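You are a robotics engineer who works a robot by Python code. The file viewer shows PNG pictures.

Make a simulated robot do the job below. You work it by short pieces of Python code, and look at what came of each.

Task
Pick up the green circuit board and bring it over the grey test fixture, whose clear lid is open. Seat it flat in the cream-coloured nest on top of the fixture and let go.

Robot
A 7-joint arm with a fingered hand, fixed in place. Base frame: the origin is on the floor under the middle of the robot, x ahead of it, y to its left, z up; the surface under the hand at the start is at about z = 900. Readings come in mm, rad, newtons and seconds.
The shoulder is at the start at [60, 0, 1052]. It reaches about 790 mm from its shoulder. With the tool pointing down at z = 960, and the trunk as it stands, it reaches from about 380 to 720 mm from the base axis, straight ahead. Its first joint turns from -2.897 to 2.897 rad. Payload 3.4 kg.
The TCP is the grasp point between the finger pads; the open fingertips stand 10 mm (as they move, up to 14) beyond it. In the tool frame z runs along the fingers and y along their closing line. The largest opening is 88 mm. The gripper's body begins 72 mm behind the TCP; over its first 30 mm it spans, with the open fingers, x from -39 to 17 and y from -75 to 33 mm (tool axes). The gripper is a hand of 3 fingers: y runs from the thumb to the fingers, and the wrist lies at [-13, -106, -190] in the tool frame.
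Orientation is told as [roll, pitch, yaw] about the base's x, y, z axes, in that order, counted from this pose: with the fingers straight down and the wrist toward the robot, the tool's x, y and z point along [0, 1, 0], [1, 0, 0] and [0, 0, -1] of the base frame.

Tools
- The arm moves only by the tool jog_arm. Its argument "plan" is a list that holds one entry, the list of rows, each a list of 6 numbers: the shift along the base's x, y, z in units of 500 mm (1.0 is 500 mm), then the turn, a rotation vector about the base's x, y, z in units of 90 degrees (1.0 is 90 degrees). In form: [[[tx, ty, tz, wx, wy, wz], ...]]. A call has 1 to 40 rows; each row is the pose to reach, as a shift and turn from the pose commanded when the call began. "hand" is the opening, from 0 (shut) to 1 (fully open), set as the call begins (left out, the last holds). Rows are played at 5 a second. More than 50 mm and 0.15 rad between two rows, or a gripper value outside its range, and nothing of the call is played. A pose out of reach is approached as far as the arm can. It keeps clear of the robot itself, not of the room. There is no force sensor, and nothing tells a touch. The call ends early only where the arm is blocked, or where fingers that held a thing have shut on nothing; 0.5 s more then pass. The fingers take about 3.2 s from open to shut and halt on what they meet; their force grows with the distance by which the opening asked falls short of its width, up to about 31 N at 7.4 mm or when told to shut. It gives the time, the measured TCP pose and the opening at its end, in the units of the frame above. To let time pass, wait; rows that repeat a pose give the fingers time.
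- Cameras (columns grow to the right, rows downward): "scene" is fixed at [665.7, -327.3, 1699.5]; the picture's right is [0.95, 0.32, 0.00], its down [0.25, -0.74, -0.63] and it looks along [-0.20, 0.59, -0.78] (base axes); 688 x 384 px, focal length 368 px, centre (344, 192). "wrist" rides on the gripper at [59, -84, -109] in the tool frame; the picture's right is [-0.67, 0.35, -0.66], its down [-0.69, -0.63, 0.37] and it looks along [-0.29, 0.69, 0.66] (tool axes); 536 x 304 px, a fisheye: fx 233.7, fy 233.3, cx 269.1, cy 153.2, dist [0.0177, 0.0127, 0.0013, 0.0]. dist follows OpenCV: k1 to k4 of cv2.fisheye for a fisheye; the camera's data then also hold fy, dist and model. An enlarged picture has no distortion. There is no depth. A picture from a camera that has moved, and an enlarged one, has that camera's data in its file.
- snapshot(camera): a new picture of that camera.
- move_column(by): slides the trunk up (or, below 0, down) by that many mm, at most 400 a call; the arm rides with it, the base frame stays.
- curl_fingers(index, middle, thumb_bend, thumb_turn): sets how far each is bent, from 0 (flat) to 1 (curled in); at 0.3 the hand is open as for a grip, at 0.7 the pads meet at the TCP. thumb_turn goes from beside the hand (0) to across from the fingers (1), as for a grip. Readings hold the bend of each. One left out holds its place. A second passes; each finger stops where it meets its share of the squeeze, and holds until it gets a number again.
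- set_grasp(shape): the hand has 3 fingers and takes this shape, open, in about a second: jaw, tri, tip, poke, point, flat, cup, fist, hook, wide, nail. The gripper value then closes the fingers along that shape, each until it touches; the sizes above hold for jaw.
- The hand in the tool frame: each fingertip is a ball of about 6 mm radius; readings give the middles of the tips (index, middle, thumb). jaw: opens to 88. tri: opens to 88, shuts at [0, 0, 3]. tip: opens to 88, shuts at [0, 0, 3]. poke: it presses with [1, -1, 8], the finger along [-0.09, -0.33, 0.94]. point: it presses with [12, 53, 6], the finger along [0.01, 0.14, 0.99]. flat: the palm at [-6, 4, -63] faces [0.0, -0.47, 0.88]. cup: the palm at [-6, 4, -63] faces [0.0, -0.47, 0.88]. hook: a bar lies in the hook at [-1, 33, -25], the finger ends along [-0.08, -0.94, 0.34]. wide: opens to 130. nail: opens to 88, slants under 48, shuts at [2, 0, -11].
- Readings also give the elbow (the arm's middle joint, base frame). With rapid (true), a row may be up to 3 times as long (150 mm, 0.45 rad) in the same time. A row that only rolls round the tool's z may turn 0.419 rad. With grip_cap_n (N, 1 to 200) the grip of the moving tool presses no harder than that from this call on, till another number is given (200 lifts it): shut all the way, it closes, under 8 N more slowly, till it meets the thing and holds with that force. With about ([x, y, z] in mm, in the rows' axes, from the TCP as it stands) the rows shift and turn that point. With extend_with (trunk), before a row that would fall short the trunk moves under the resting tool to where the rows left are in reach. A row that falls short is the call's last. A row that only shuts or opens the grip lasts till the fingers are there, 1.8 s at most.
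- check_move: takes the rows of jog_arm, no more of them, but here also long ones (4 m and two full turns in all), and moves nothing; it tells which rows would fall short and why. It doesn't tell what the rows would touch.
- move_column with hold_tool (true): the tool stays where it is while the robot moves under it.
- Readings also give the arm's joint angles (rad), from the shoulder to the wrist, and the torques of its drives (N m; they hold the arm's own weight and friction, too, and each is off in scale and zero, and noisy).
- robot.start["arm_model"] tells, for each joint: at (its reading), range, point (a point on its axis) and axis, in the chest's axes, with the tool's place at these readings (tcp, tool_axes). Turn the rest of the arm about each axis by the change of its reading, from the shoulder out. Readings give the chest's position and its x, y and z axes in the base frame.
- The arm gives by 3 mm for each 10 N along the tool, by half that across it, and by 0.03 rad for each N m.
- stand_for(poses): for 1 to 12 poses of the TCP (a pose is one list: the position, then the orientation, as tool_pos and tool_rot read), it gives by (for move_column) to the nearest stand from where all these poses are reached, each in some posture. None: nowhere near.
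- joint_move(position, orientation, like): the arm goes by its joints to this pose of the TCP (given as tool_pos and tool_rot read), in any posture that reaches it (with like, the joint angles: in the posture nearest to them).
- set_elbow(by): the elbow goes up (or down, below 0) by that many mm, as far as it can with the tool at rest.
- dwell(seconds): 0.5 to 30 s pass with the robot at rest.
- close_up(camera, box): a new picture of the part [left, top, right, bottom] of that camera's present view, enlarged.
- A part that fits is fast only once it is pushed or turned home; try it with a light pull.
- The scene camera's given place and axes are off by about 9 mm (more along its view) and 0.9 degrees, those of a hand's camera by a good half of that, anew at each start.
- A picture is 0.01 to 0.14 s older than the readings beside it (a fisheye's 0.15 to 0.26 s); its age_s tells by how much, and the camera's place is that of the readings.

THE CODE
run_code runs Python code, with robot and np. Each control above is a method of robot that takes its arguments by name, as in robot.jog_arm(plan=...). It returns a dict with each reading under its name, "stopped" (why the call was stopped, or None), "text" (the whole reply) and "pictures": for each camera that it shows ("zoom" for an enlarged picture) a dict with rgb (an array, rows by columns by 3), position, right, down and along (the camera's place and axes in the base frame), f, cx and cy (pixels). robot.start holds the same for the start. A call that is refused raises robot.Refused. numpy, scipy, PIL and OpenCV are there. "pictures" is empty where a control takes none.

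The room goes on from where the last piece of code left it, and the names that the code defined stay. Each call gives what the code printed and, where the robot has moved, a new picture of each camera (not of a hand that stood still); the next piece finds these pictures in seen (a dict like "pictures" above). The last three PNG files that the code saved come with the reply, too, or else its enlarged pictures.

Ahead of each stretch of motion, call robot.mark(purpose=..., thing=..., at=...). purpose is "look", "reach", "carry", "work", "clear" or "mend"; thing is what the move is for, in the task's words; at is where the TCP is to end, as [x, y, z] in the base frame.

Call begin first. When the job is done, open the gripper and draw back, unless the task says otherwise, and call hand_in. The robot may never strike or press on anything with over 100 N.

Request:
begin()

```text
The code runs in /workdir/runs/start0.
time: 0.0
tool_pos: [436.5, -41.6, 1151.6]
tool_rot: [-0.001, -0.002, -0.001]
gripper_width: 87.9
shape: jaw
bend: [0.3, 0.3, 0.3, 0.97]
fingertips: [[5.3, 49.0, 3.0], [-8.8, 49.8, 2.5], [0.5, -49.8, 0.6]]
joint angles: [0.14, -0.26, -0.047, 1.85, 0.127, 0.918, -0.234]
joint torques: [-0.34, -2.64, 0.04, -4.5, 0.13, -0.38, 0.12]
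elbow: [24.0, 3.1, 1315.4]
trunk travel left (down, up): [-525.0, 65.0]
chest position: [-1.7, 0.6, 1052.6]
chest axes: [[1.0, 0.0, 0.0006], [0.0, 1.0, -0.0005], [-0.0006, 0.0005, 1.0]]
at 0 s; pictures: scene, wrist
```

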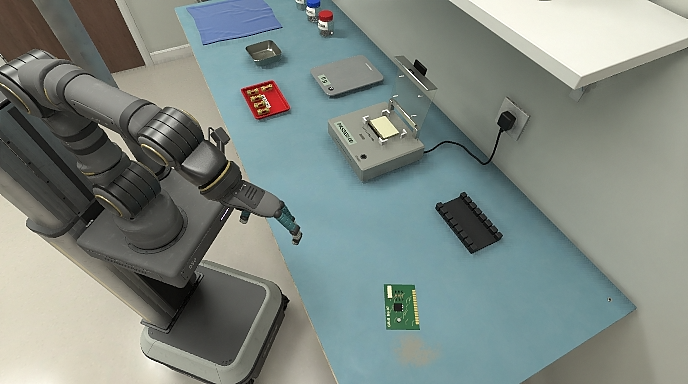

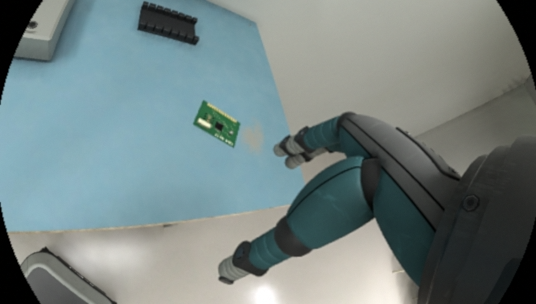

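```python
import json
from PIL import Image
s=robot.start
print(s.keys())
print(s['arm_model'])
for k,p in s['pictures'].items():
    print(k,{a:b for a,b in p.items() if a!='rgb'})
r1=robot.close_up(camera='scene',box=[360,275,450,340])
r2=robot.close_up(camera='scene',box=[320,50,460,190])
r3=robot.close_up(camera='scene',box=[355,100,425,150])
for r in (r1,r2,r3):
    p=r['pictures']['zoom'];print(p['rgb'].shape,{a:b for a,b in p.items() if a!='rgb'})
```

```text
dict_keys(['stopped', 'text', 'time', 'tool_pos', 'tool_rot', 'gripper_width', 'shape', 'bend', 'fingertips', 'joint angles', 'joint torques', 'elbow', 'trunk travel left (down, up)', 'chest position', 'chest axes', 'pictures', 'arm_model'])
{'at': [0.13963, -0.26058, -0.04782, 1.8504, 0.12776, 0.91892, -0.23422], 'range': [[-2.86234, 2.86234], [-1.46608, 2.05949], [-2.56563, 2.56563], [0.03491, 2.56563], [-2.86234, 2.86234], [-2.00713, 2.00713], [-3.00197, 3.00197]], 'point': [[60.5, -0.4, -153.2], [60.6, -0.5, 0.3], [40.7, 2.2, 75.8], [26.9, 2.5, 260.7], [125.1, -16.4, 293.0], [332.7, -55.4, 288.8], [374.8, -55.3, 232.9]], 'axis': [[-0.0006, 0.0005, -1.0], [0.1391, 0.9903, 0.0004], [-0.2545, 0.0354, 0.9664], [0.1847, 0.9827, 0.0127], [0.9826, -0.1844, -0.02], [0.1854, 0.9726, 0.14], [0.6013, 0.0004, -0.799]], 'slides': [False, False, False, False, False, False, False], 'tcp': [438.5, -42.6, 98.9], 'tool_axes': [[-0.0001, 1.0, 0.0004], [1.0, 0.0001, -0.0007], [-0.0007, 0.0004, -1.0]]}
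scene {'position': array([ 665.7, -327.3, 1699.5]), 'right': array([0.9488, 0.3159, 0.    ]), 'down': array([ 0.2464, -0.7401, -0.6257]), 'along': array([-0.1976,  0.5937, -0.78  ]), 'f': 368.1, 'cx': 344.0, 'cy': 192.0, 'age_s': 0.043}
wrist {'position': array([ 352.5,   17. , 1259.1]), 'right': array([ 0.3474, -0.6691,  0.6569]), 'down': array([-0.6302, -0.6854, -0.3648]), 'along': array([ 0.6943, -0.2874, -0.6598]), 'f': 233.7, 'cx': 269.1, 'cy': 153.2, 'fy': 233.3, 'dist': array([0.0177, 0.0127, 0.0013, 0.    ]), 'model': 'fisheye', 'age_s': 0.19}
(384, 688, 3) {'position': array([ 665.7, -327.3, 1699.5]), 'right': array([0.9488, 0.3159, 0.    ]), 'down': array([ 0.2464, -0.7401, -0.6257]), 'along': array([-0.1976,  0.5937, -0.78  ]), 'f': 2174.6, 'cx': -16.4, 'cy': -490.3, 'age_s': 0.043}
(384, 688, 3) {'position': array([ 665.7, -327.3, 1699.5]), 'right': array([0.9488, 0.3159, 0.    ]), 'down': array([ 0.2464, -0.7401, -0.6257]), 'along': array([-0.1976,  0.5937, -0.78  ]), 'f': 1009.6, 'cx': 217.8, 'cy': 389.5, 'age_s': 0.043}
(384, 688, 3) {'position': array([ 665.7, -327.3, 1699.5]), 'right': array([0.9488, 0.3159, 0.    ]), 'down': array([ 0.2464, -0.7401, -0.6257]), 'along': array([-0.1976,  0.5937, -0.78  ]), 'f': 2826.9, 'cx': -9.3, 'cy': 706.6, 'age_s': 0.043}
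at 0 s; pictures: 002_zoom.png, 003_zoom.png, 004_zoom.png
```

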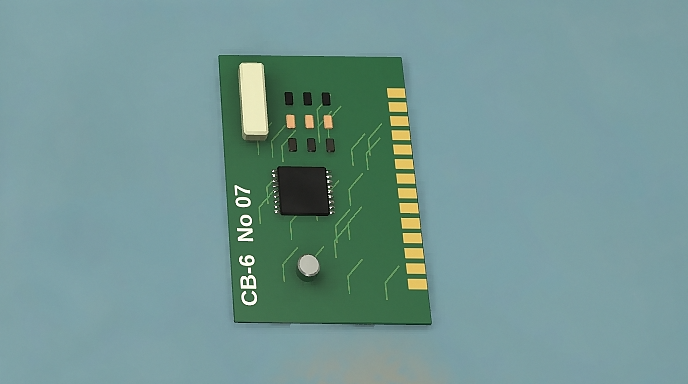

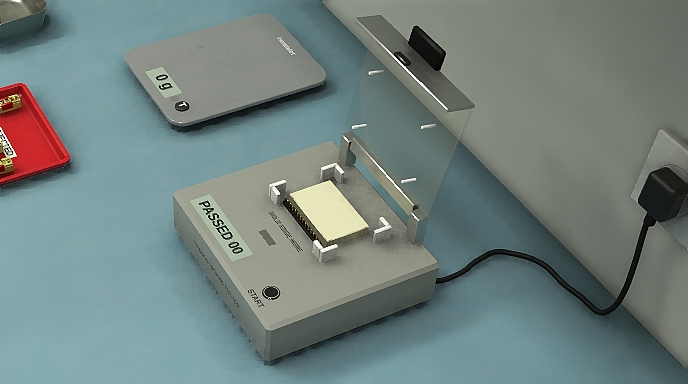

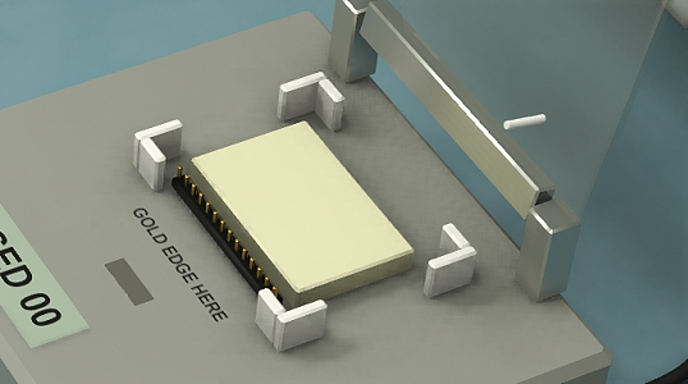

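```python
ZB=r1['pictures']['zoom'];ZF=r2['pictures']['zoom'];ZN=r3['pictures']['zoom']
def ray(p,u,v):
    if p.get('model')=='fisheye':
        import cv2
        K=np.array([[p['f'],0,p['cx']],[0,p['fy'],p['cy']],[0,0,1]])
        x,y=cv2.fisheye.undistortPoints(np.array([[[u,v]]],float),K,np.array(p['dist'],float))[0,0]
    else:
        x=(u-p['cx'])/p['f'];y=(v-p['cy'])/p.get('fy',p['f'])
    d=np.array(p['along'])+x*np.array(p['right'])+y*np.array(p['down'])
    return np.array(p['position'],float),d/np.linalg.norm(d)
def onz(p,u,v,z):
    o,d=ray(p,u,v);return o+d*(z-o[2])/d[2]
np.set_printoptions(precision=3,suppress=True)
B=[onz(ZB,*uv,904) for uv in [(219,55),(402,57),(432,323),(233,322)]]
print(np.array(B));print([np.linalg.norm(B[i]-B[(i+1)%4]) for i in range(4)])
for z in (950,960,970):
    N=[onz(ZN,*uv,z) for uv in [(192,159),(305,121),(413,251),(297,294)]]
    print(np.array(N));print([np.linalg.norm(N[i]-N[(i+1)%4]) for i in range(4)])
w1=robot.close_up(camera='wrist',box=[180,90,255,155])['pictures']['zoom']
print({a:b for a,b in w1.items() if a!='rgb'})
w2=robot.close_up(camera='wrist',box=[0,0,100,75])['pictures']['zoom']
r4=robot.close_up(camera='scene',box=[380,310,425,340])
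```

```text
[[637.591  48.255 904.   ]
 [705.553  70.005 904.   ]
 [736.459 -27.586 904.   ]
 [668.255 -49.919 904.   ]]
[np.float64(71.35776561974495), np.float64(102.36750094377669), np.float64(71.76698845730624), np.float64(102.85141241007821)]
[[463.457 536.838 950.   ]
 [500.731 574.03  950.   ]
 [560.228 511.602 950.   ]
 [523.392 473.649 950.   ]]
[np.float64(52.65523337417298), np.float64(86.2384457946805), np.float64(52.88941607246673), np.float64(87.09250822015338)]
[[466.156 525.309 960.   ]
 [502.932 562.004 960.   ]
 [561.635 500.409 960.   ]
 [525.291 462.962 960.   ]]
[np.float64(51.95269523709255), np.float64(85.08783277540522), np.float64(52.18375341639656), np.float64(85.93050010514135)]
[[468.854 513.779 970.   ]
 [505.133 549.978 970.   ]
 [563.042 489.216 970.   ]
 [527.19  452.276 970.   ]]
[np.float64(51.25015710001243), np.float64(83.93721975613009), np.float64(51.47809076032624), np.float64(84.76849199012915)]
{'position': array([ 352.5,   17. , 1259.1]), 'right': array([ 0.347, -0.669,  0.657]), 'down': array([-0.63 , -0.685, -0.365]), 'along': array([ 0.694, -0.287, -0.66 ]), 'f': 1535.7, 'cx': 628.9, 'cy': 485.2, 'age_s': 0.19}
at 0 s; pictures: 005_zoom.png, 006_zoom.png, 007_zoom.png
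```

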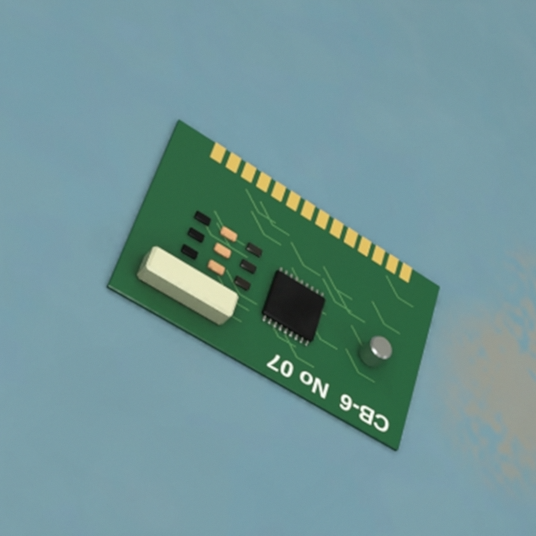

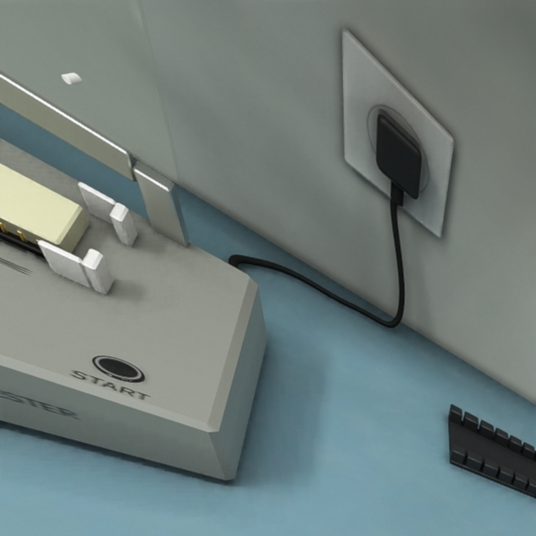

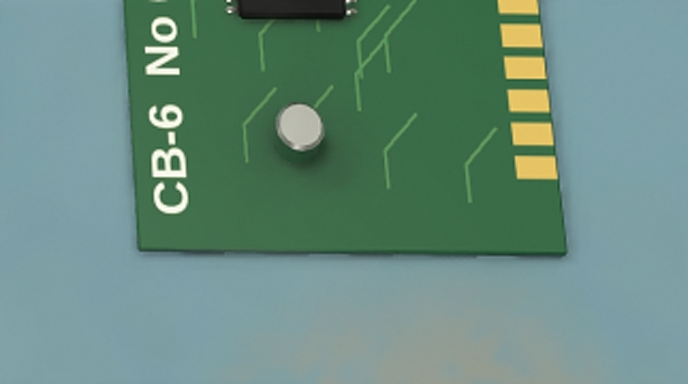

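```python
def tri(*rs):
    A=np.zeros((3,3));b=np.zeros(3)
    for o,d in rs:
        M=np.eye(3)-np.outer(d,d);A+=M;b+=M@o
    X=np.linalg.solve(A,b)
    return X,[round(float(np.linalg.norm(np.cross(X-o,d))),1) for o,d in rs]
sc=[(219,55),(402,57),(432,323),(233,322)]
wc=[(107,286),(179,120),(440,287),(398,449)]
for a,b in zip(sc,wc):
    print(tri(ray(ZB,*a),ray(w1,*b)))
for z in (900,904,910):
    B=[onz(w1,*uv,z) for uv in wc]
    print(np.array(B));print([np.linalg.norm(B[i]-B[(i+1)%4]) for i in range(4)])
print('start btn',tri(ray(ZF,271,292),ray(w2,119,368)))
print('nest corner',tri(ray(ZN,413,251),ray(w2,83,207)))
print('nest corner',tri(ray(ZN,297,294),ray(w2,57,243)))
print('box corner top',tri(ray(ZF,268,331),ray(w2,218,432)))
print('box corner bot',tri(ray(ZF,269,362),ray(w2,230,481)))
print(robot.start['text'])
Image.fromarray(s['pictures']['wrist']['rgb']).resize((1608,912),Image.LANCZOS).save('w.png')
Image.fromarray(s['pictures']['scene']['rgb']).resize((1720,960),Image.LANCZOS).save('s.png')
```

```text
(array([634.001,  36.551, 909.865]), [9.0, 9.0])
(array([701.643,  58.385, 906.952]), [9.7, 9.7])
(array([732.251, -36.157, 906.165]), [8.2, 8.2])
(array([664.636, -57.697, 908.771]), [6.8, 6.8])
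[[635.227  29.416 900.   ]
 [700.762  50.594 900.   ]
 [731.992 -43.394 900.   ]
 [667.047 -64.706 900.   ]]
[np.float64(68.87270151325974), np.float64(99.04095552311126), np.float64(68.35173511407538), np.float64(99.35578524697767)]
[[632.077  29.278 904.   ]
 [696.883  50.22  904.   ]
 [727.764 -42.722 904.   ]
 [663.544 -63.796 904.   ]]
[np.float64(68.10553134881255), np.float64(97.93774242900805), np.float64(67.59036797273231), np.float64(98.24906527764347)]
[[627.353  29.07  910.   ]
 [691.064  49.659 910.   ]
 [721.424 -41.712 910.   ]
 [658.288 -62.431 910.   ]]
[np.float64(66.95477610214148), np.float64(96.28292278785334), np.float64(66.4483172607177), np.float64(96.58898532364218)]
start btn (array([494.317, 350.467, 963.246]), [14.5, 14.5])
nest corner (array([567.765, 472.276, 965.639]), [15.0, 15.0])
nest corner (array([531.681, 436.253, 965.841]), [14.4, 14.4])
box corner top (array([504.968, 300.236, 963.483]), [13.5, 13.5])
box corner bot (array([505.379, 304.942, 911.613]), [14.1, 14.1])
time: 0.0
tool_pos: [436.5, -41.6, 1151.6]
tool_rot: [-0.001, -0.002, -0.001]
gripper_width: 87.9
shape: jaw
bend: [0.3, 0.3, 0.3, 0.97]
fingertips: [[5.3, 49.0, 3.0], [-8.8, 49.8, 2.5], [0.5, -49.8, 0.6]]
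joint angles: [0.14, -0.26, -0.047, 1.85, 0.127, 0.918, -0.234]
joint torques: [-0.34, -2.64, 0.04, -4.5, 0.13, -0.38, 0.12]
elbow: [24.0, 3.1, 1315.4]
trunk travel left (down, up): [-525.0, 65.0]
chest position: [-1.7, 0.6, 1052.6]
chest axes: [[1.0, 0.0, 0.0006], [0.0, 1.0, -0.0005], [-0.0006, 0.0005, 1.0]]
at 0 s; pictures: w.png, s.png
```

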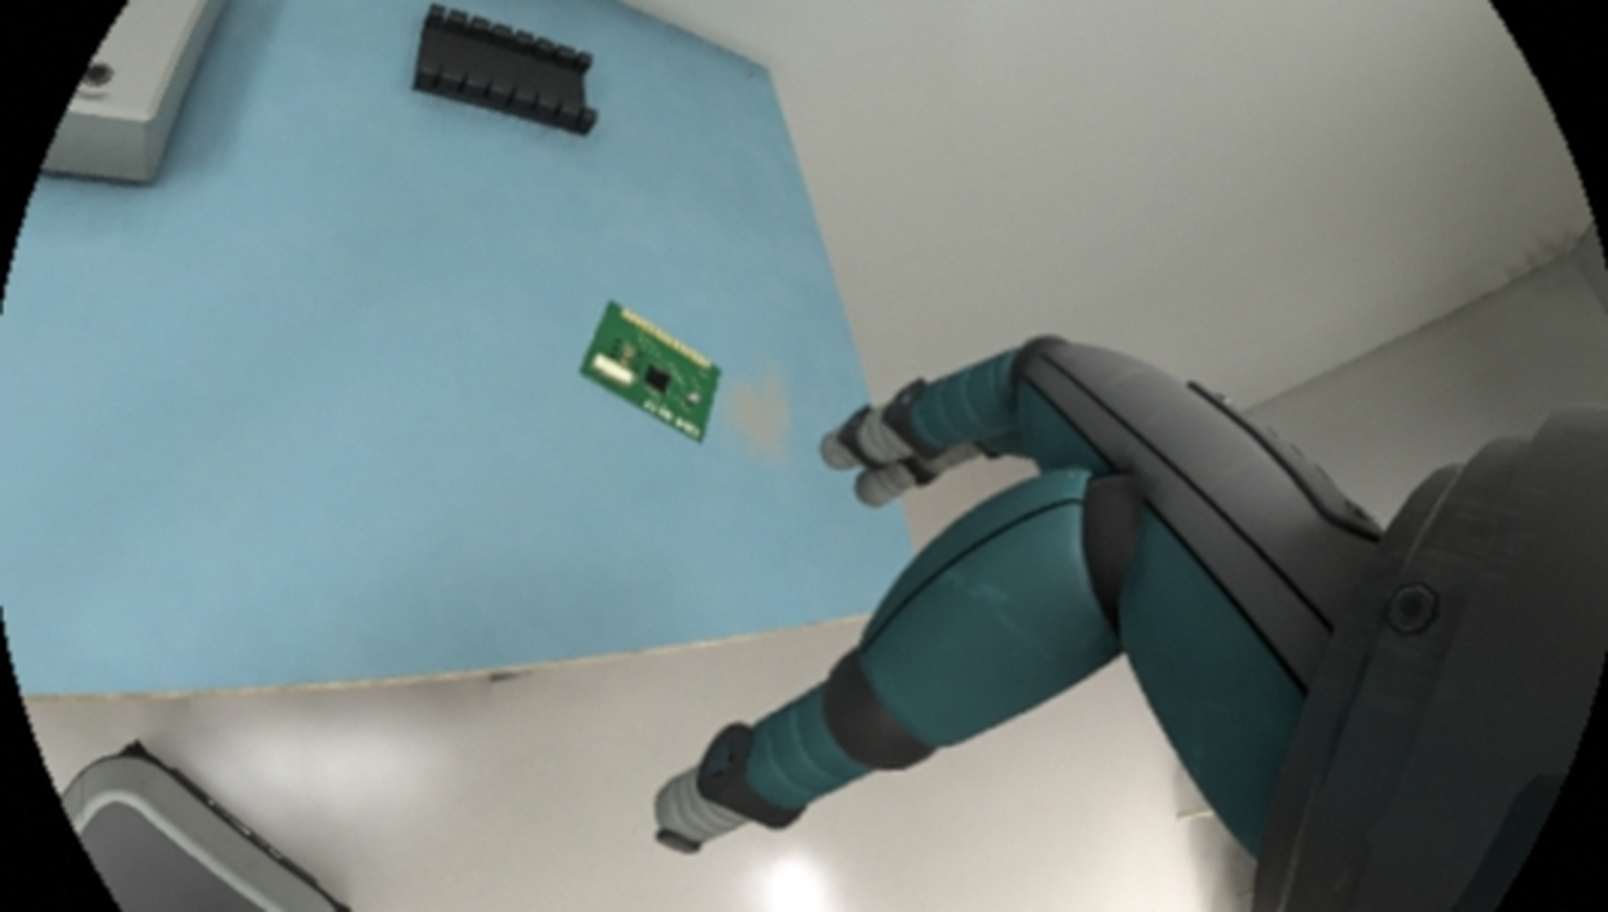

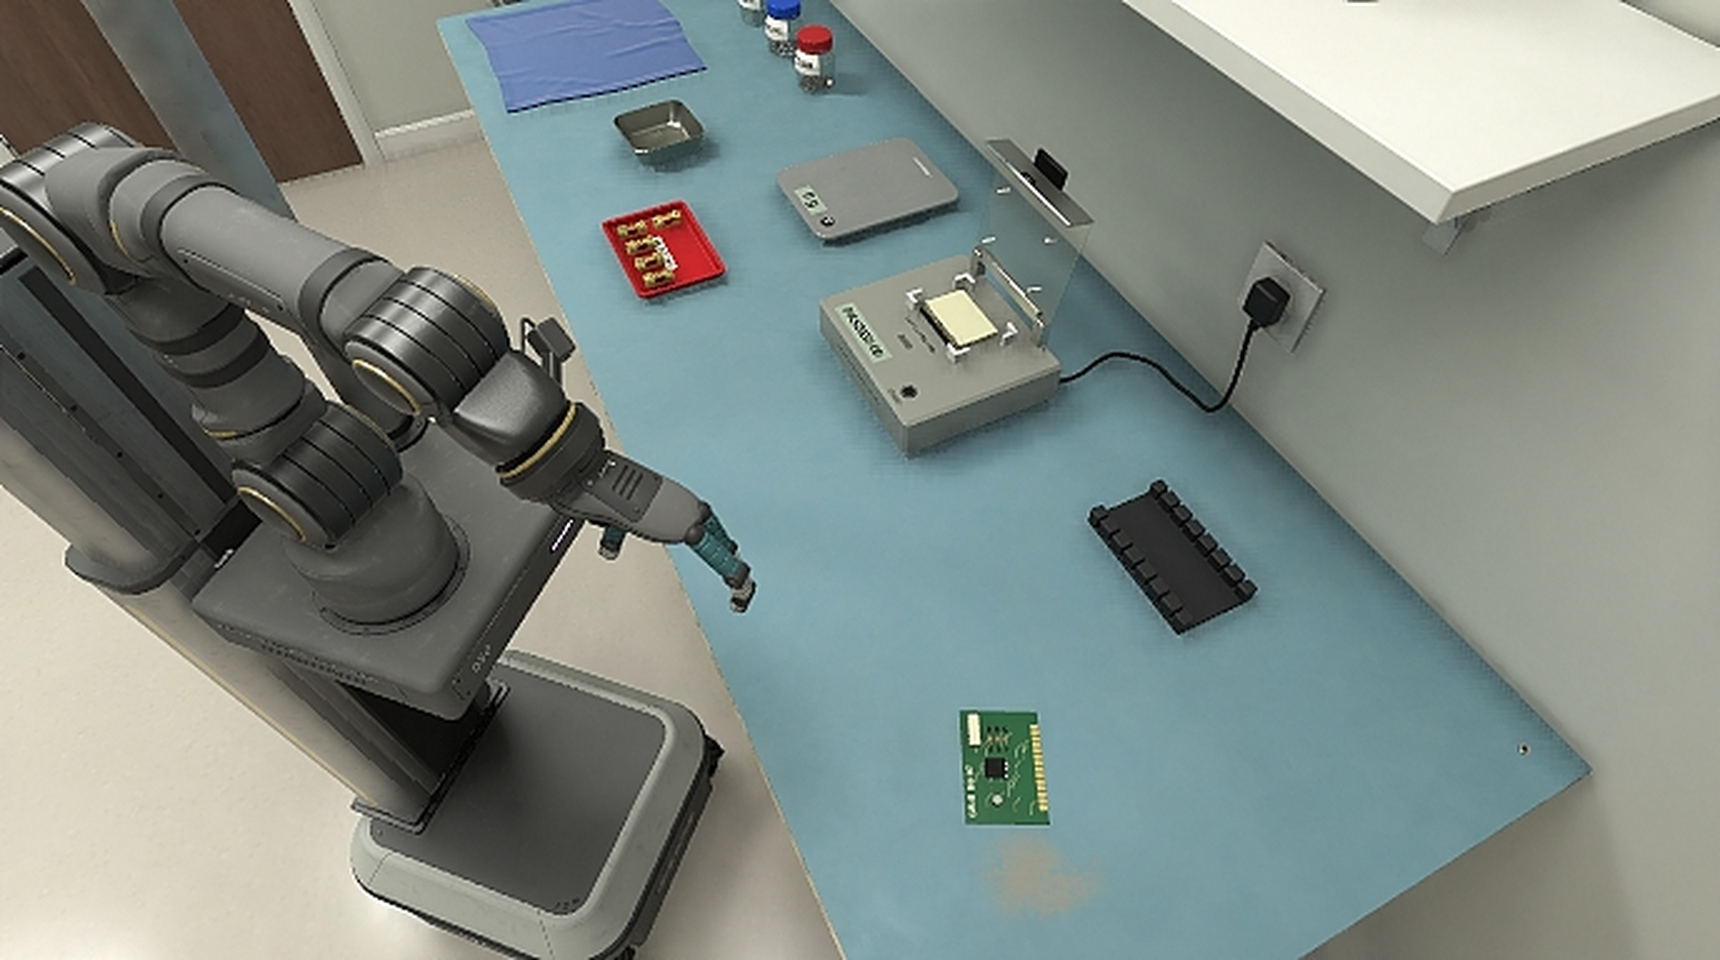

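```python
def cu(cam,box):
    return robot.close_up(camera=cam,box=[int(b) for b in box])['pictures']['zoom']
def proj(p,X):
    d=np.array(X,float)-p['position']
    c=np.array([d@p['right'],d@p['down'],d@p['along']])
    if p.get('model')=='fisheye':
        r=np.hypot(c[0],c[1]);th=np.arctan2(r,c[2]);k=p['dist']
        td=th*(1+k[0]*th**2+k[1]*th**4+k[2]*th**6+k[3]*th**8)
        return np.array([p['cx']+p['f']*td*c[0]/r,p['cy']+p['fy']*td*c[1]/r])
    return np.array([p['cx']+p['f']*c[0]/c[2],p['cy']+p['f']*c[1]/c[2]])
from scipy.spatial.transform import Rotation as Ro
R0=np.array([[0,1,0],[1,0,0],[0,0,-1.]]).T
def Rtool(rpy): return Ro.from_euler('xyz',rpy).as_matrix()@R0
import cv2
def show(p,name,pts=(),sc=2,circ=None):
    im=cv2.resize(np.ascontiguousarray(p['rgb']),None,fx=sc,fy=sc,interpolation=cv2.INTER_CUBIC)
    for X in pts:
        uv=(proj(p,X)+.5)*sc-.5
        cv2.drawMarker(im,(int(round(uv[0])),int(round(uv[1]))),(255,0,0),cv2.MARKER_CROSS,9,1)
        if circ: cv2.circle(im,(int(round(uv[0])),int(round(uv[1]))),int(circ*sc*p['f']/((X-p['position'])@p['along'])),(255,0,0),1)
    Image.fromarray(im).save(name)
tips=[np.array(s['tool_pos'])+Rtool(s['tool_rot'])@t for t in np.array(s['fingertips'])]
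a=cu('scene',[230,200,320,250]);show(a,'a.png',tips,circ=6)
b=cu('wrist',[262,120,322,180]);show(b,'b.png',tips,circ=6)
c=cu('wrist',[205,232,270,297]);show(c,'c.png',tips,circ=6)
Zt0,Wt0a,Wt0b=a,b,c
```

```text
at 0 s; pictures: a.png, b.png, c.png
```

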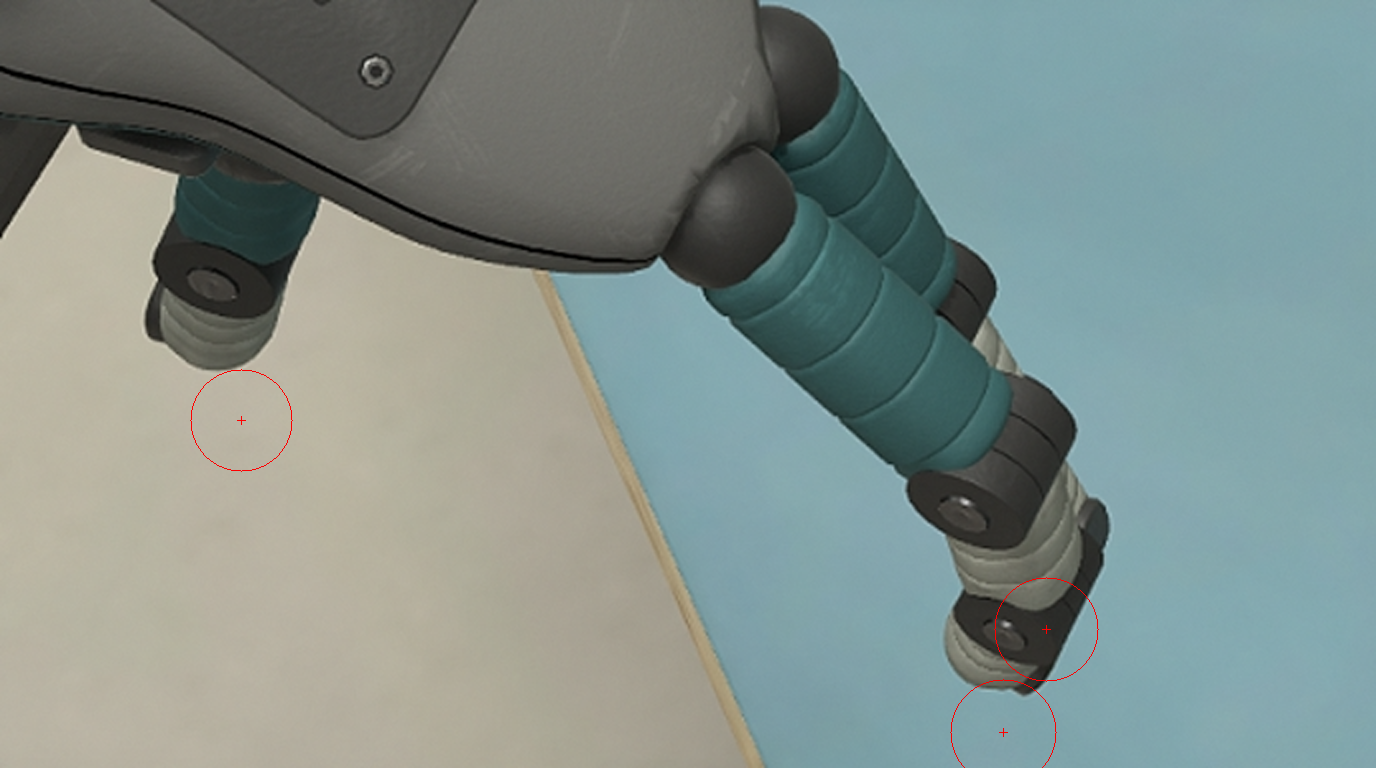

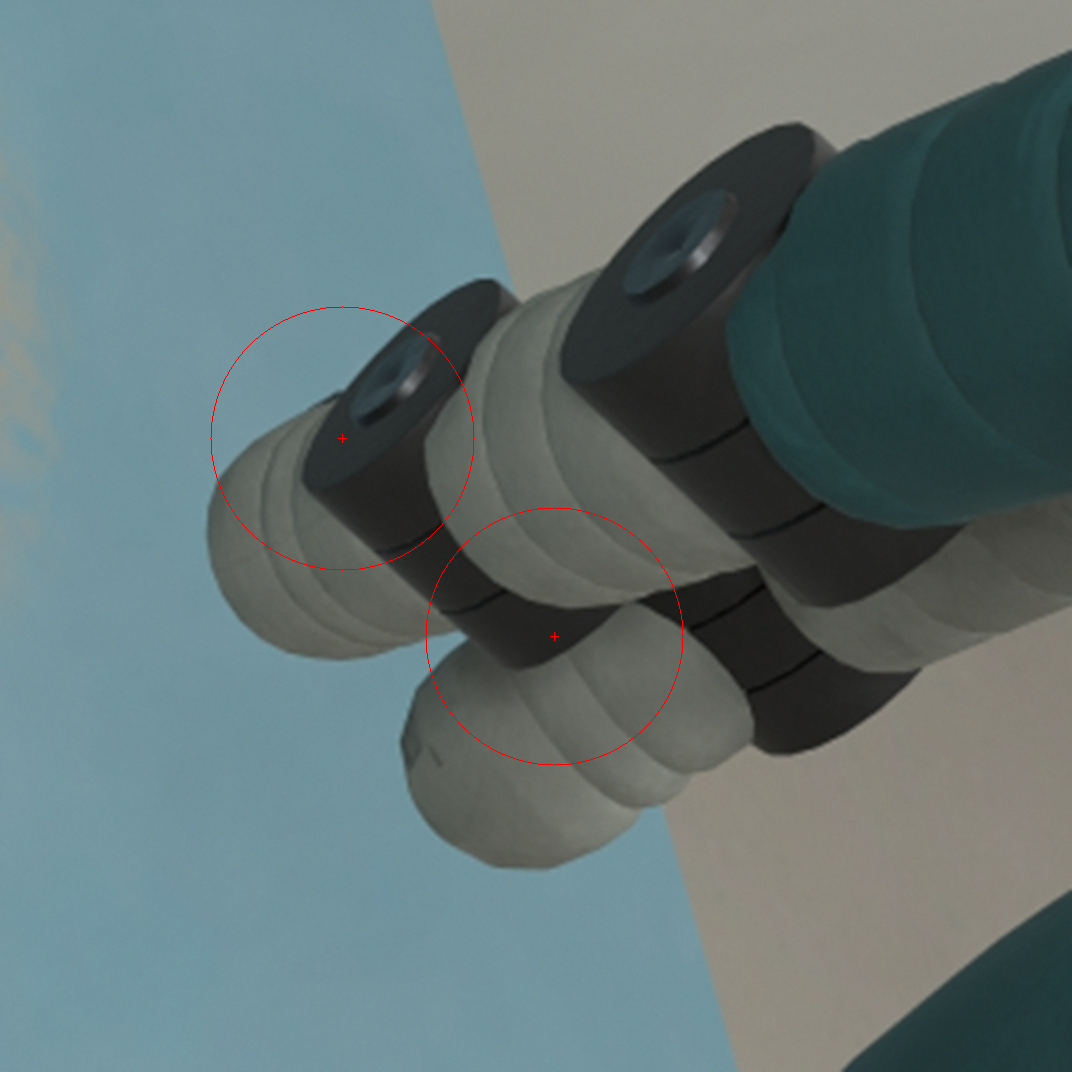

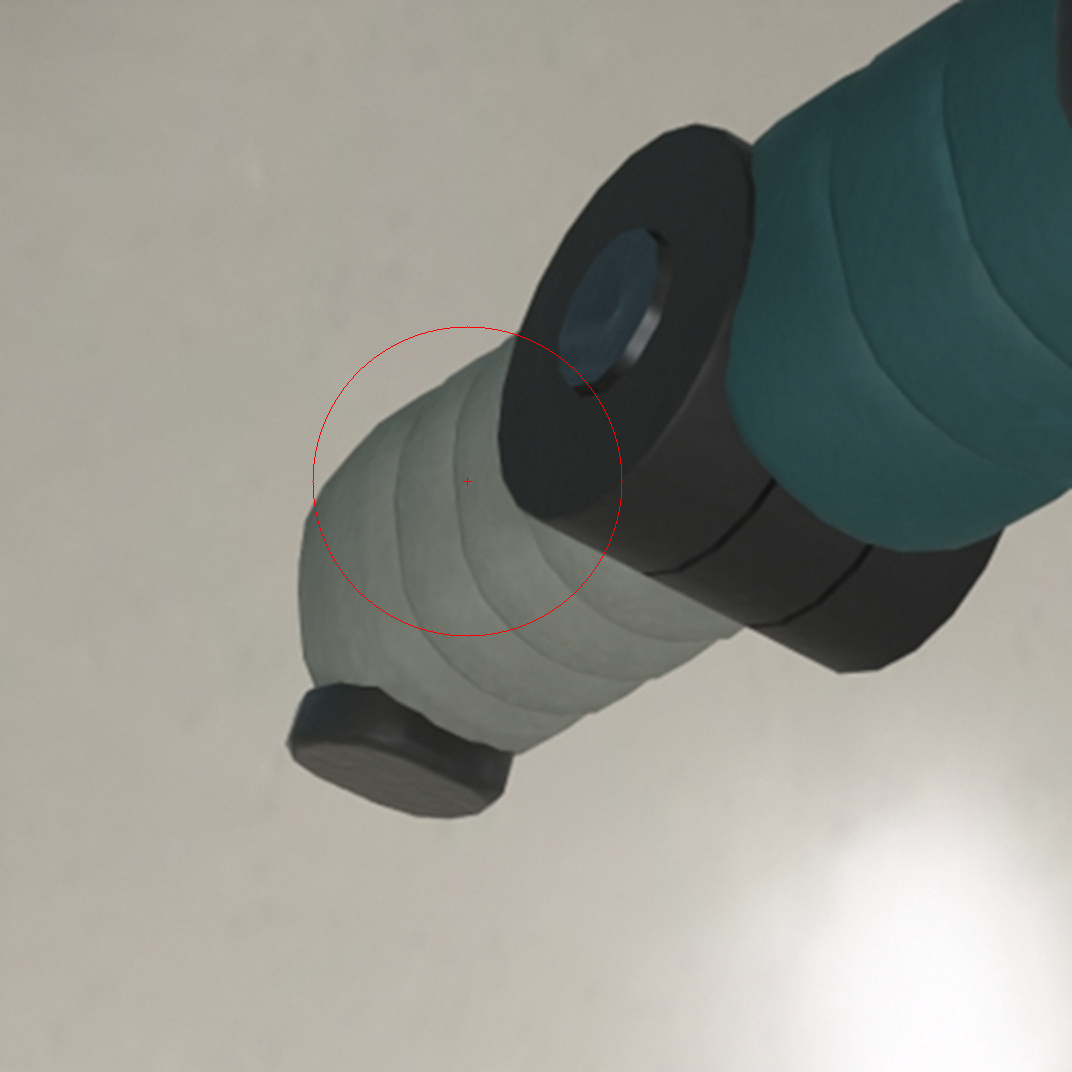

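```python
Wf0=cu('wrist',[0,0,50,45]);show(Wf0,'a.png')
show(ZN,'b.png')
Zf2=cu('scene',[345,135,435,190]);show(Zf2,'c.png')
```

```text
at 0 s; pictures: a.png, b.png, c.png
```

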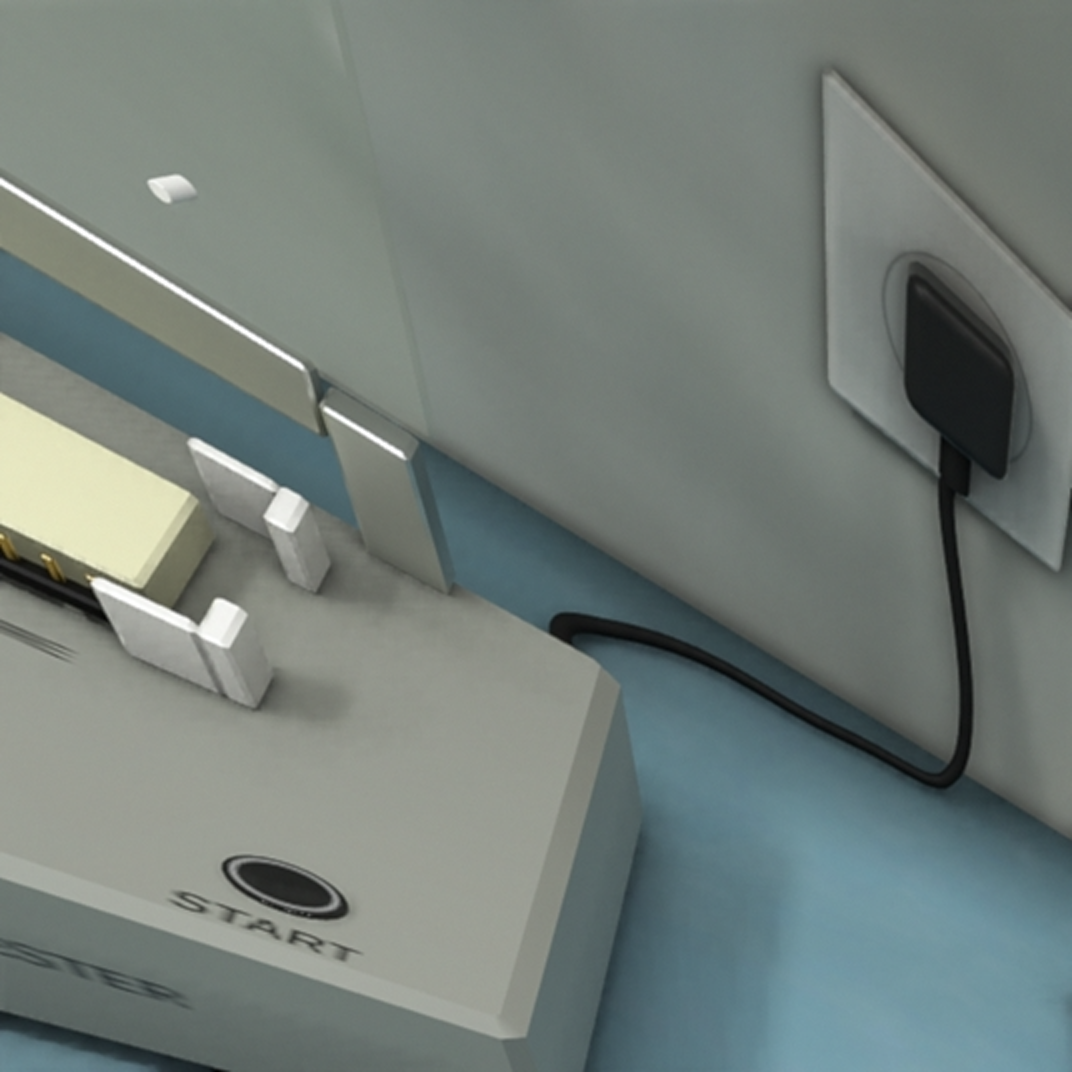

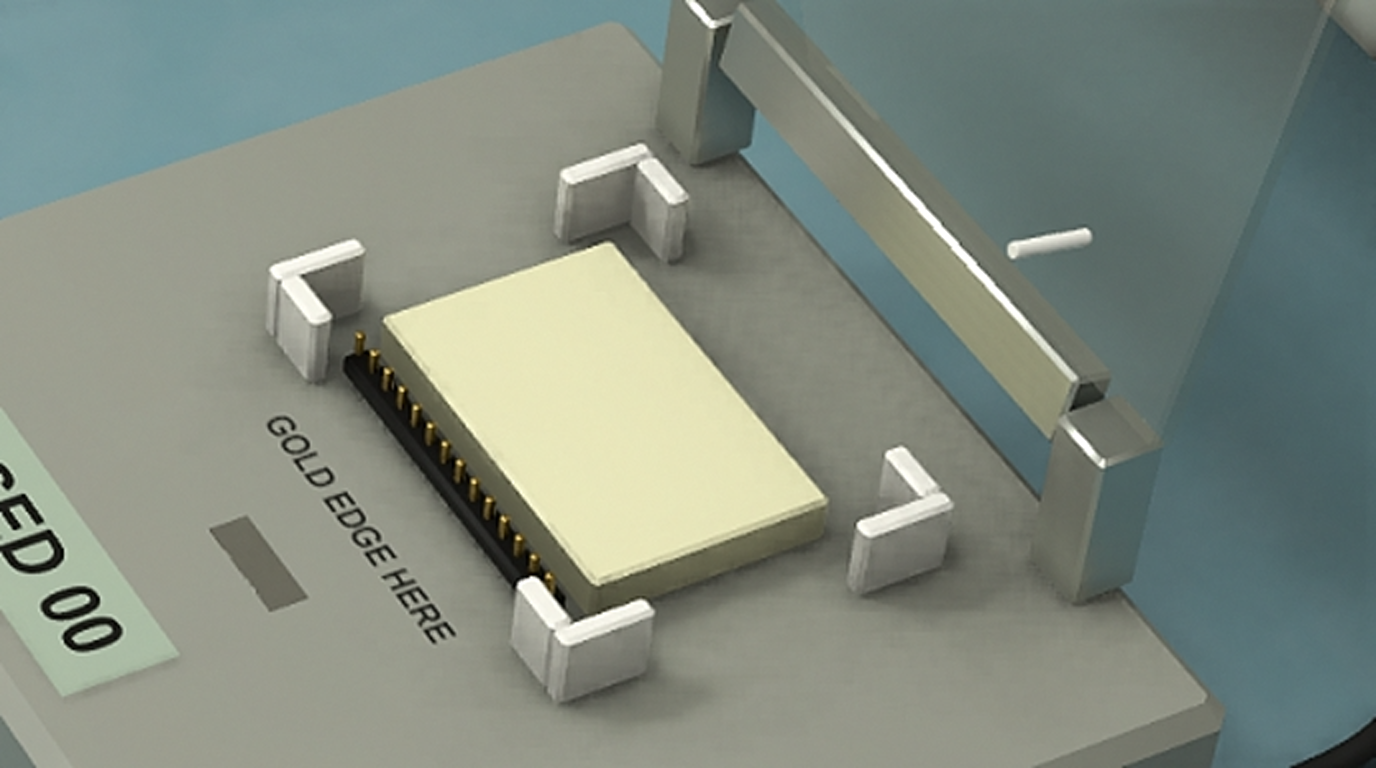

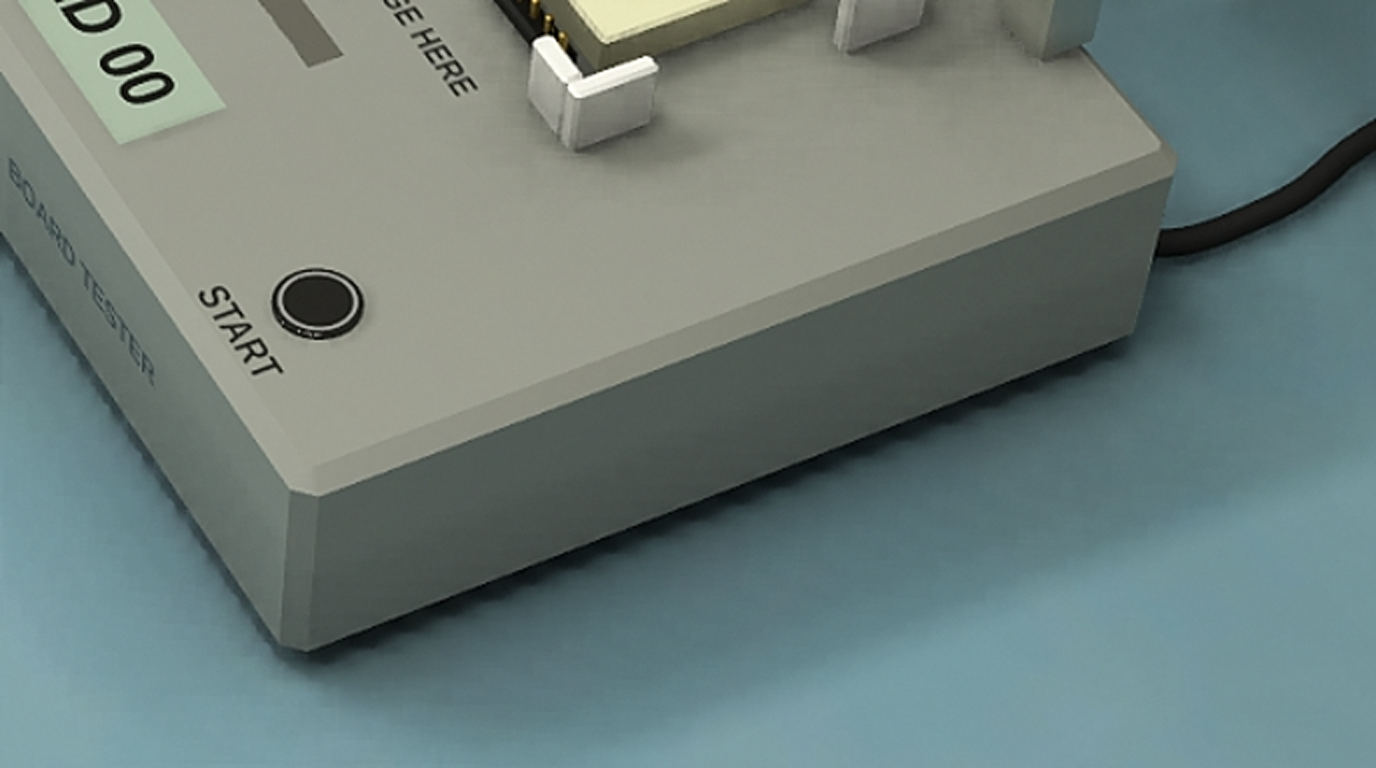

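```python
Wb0=cu('wrist',[190,97,244,151]);show(Wb0,'a.png')
Zb0=cu('scene',[375,280,430,335]);show(Zb0,'b.png')
show(w2,'c.png')
```

```text
at 0 s; pictures: a.png, b.png, c.png
```

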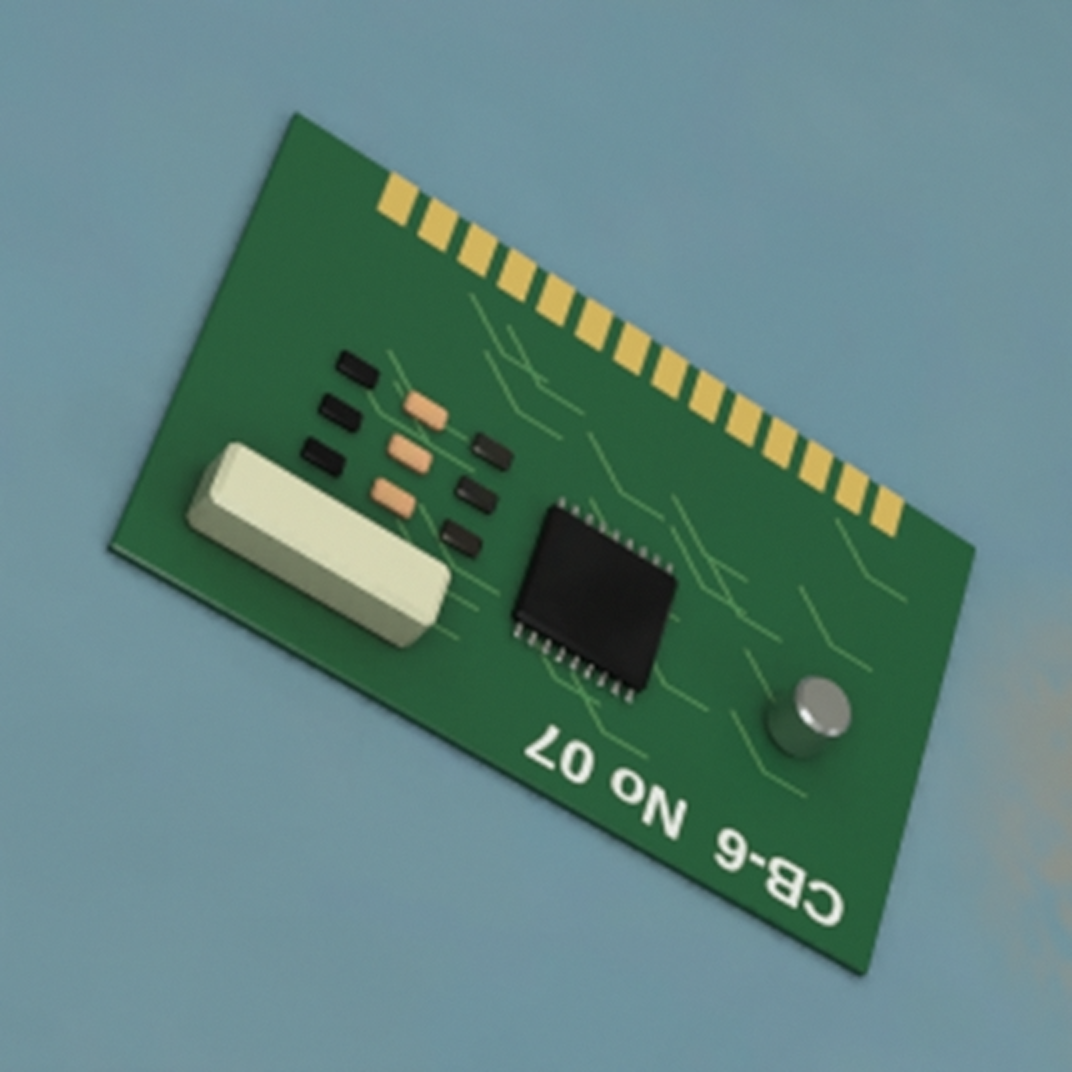

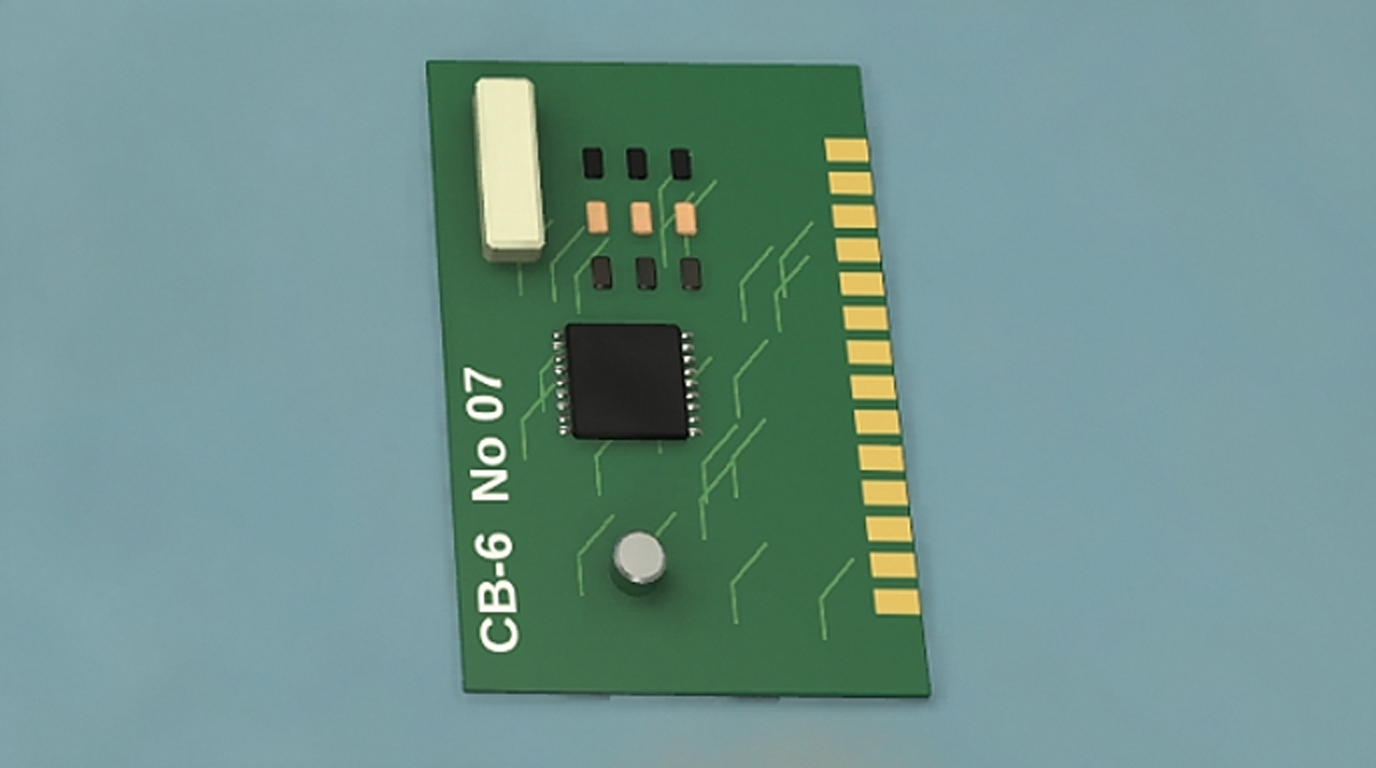

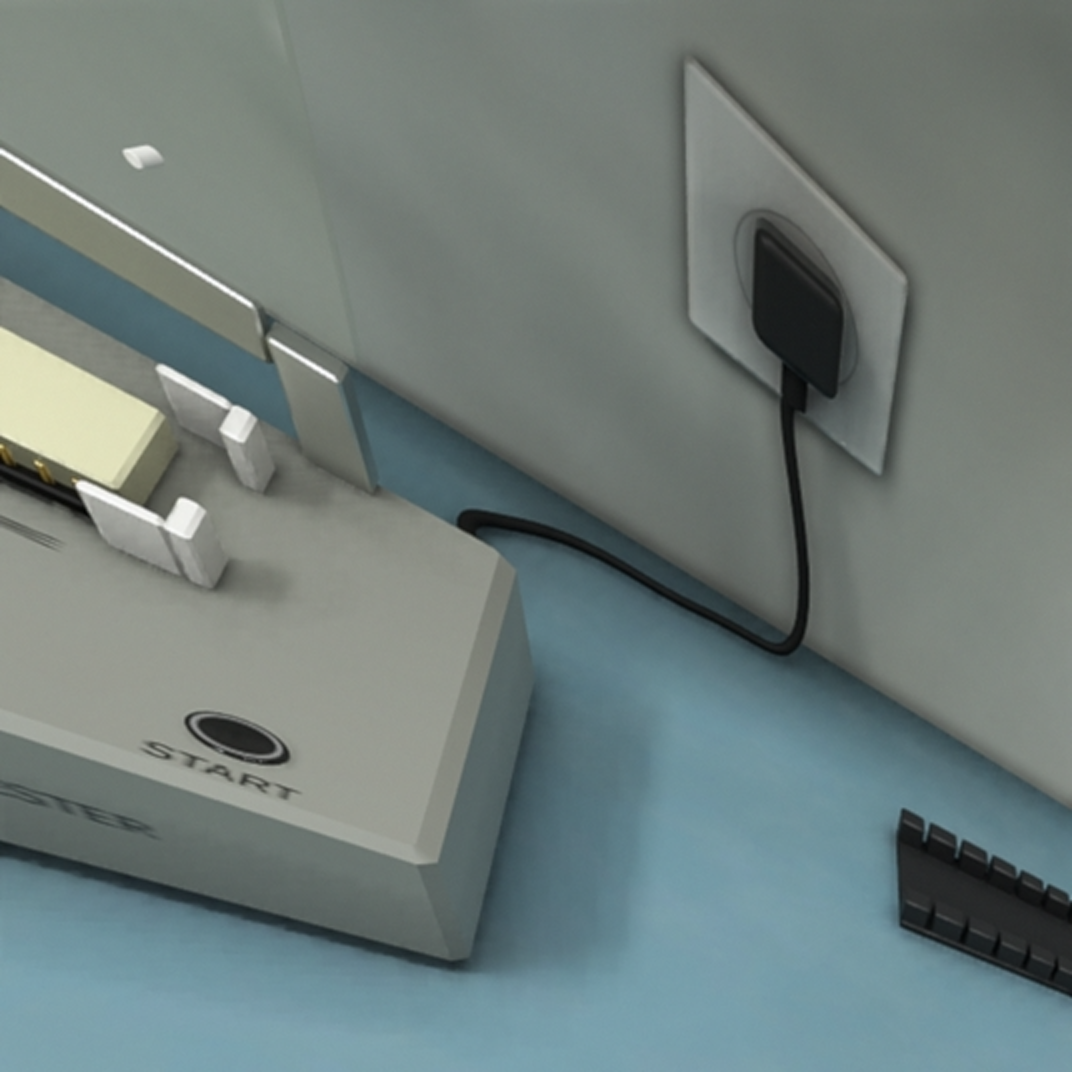

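```python
Wr0=cu('wrist',[130,0,270,70]);show(Wr0,'a.png')
Zr0=cu('scene',[420,185,650,320]);show(Zr0,'b.png')
Zs0=cu('scene',[470,88,560,148]);show(Zs0,'c.png')
```

```text
at 0 s; pictures: a.png, b.png, c.png
```

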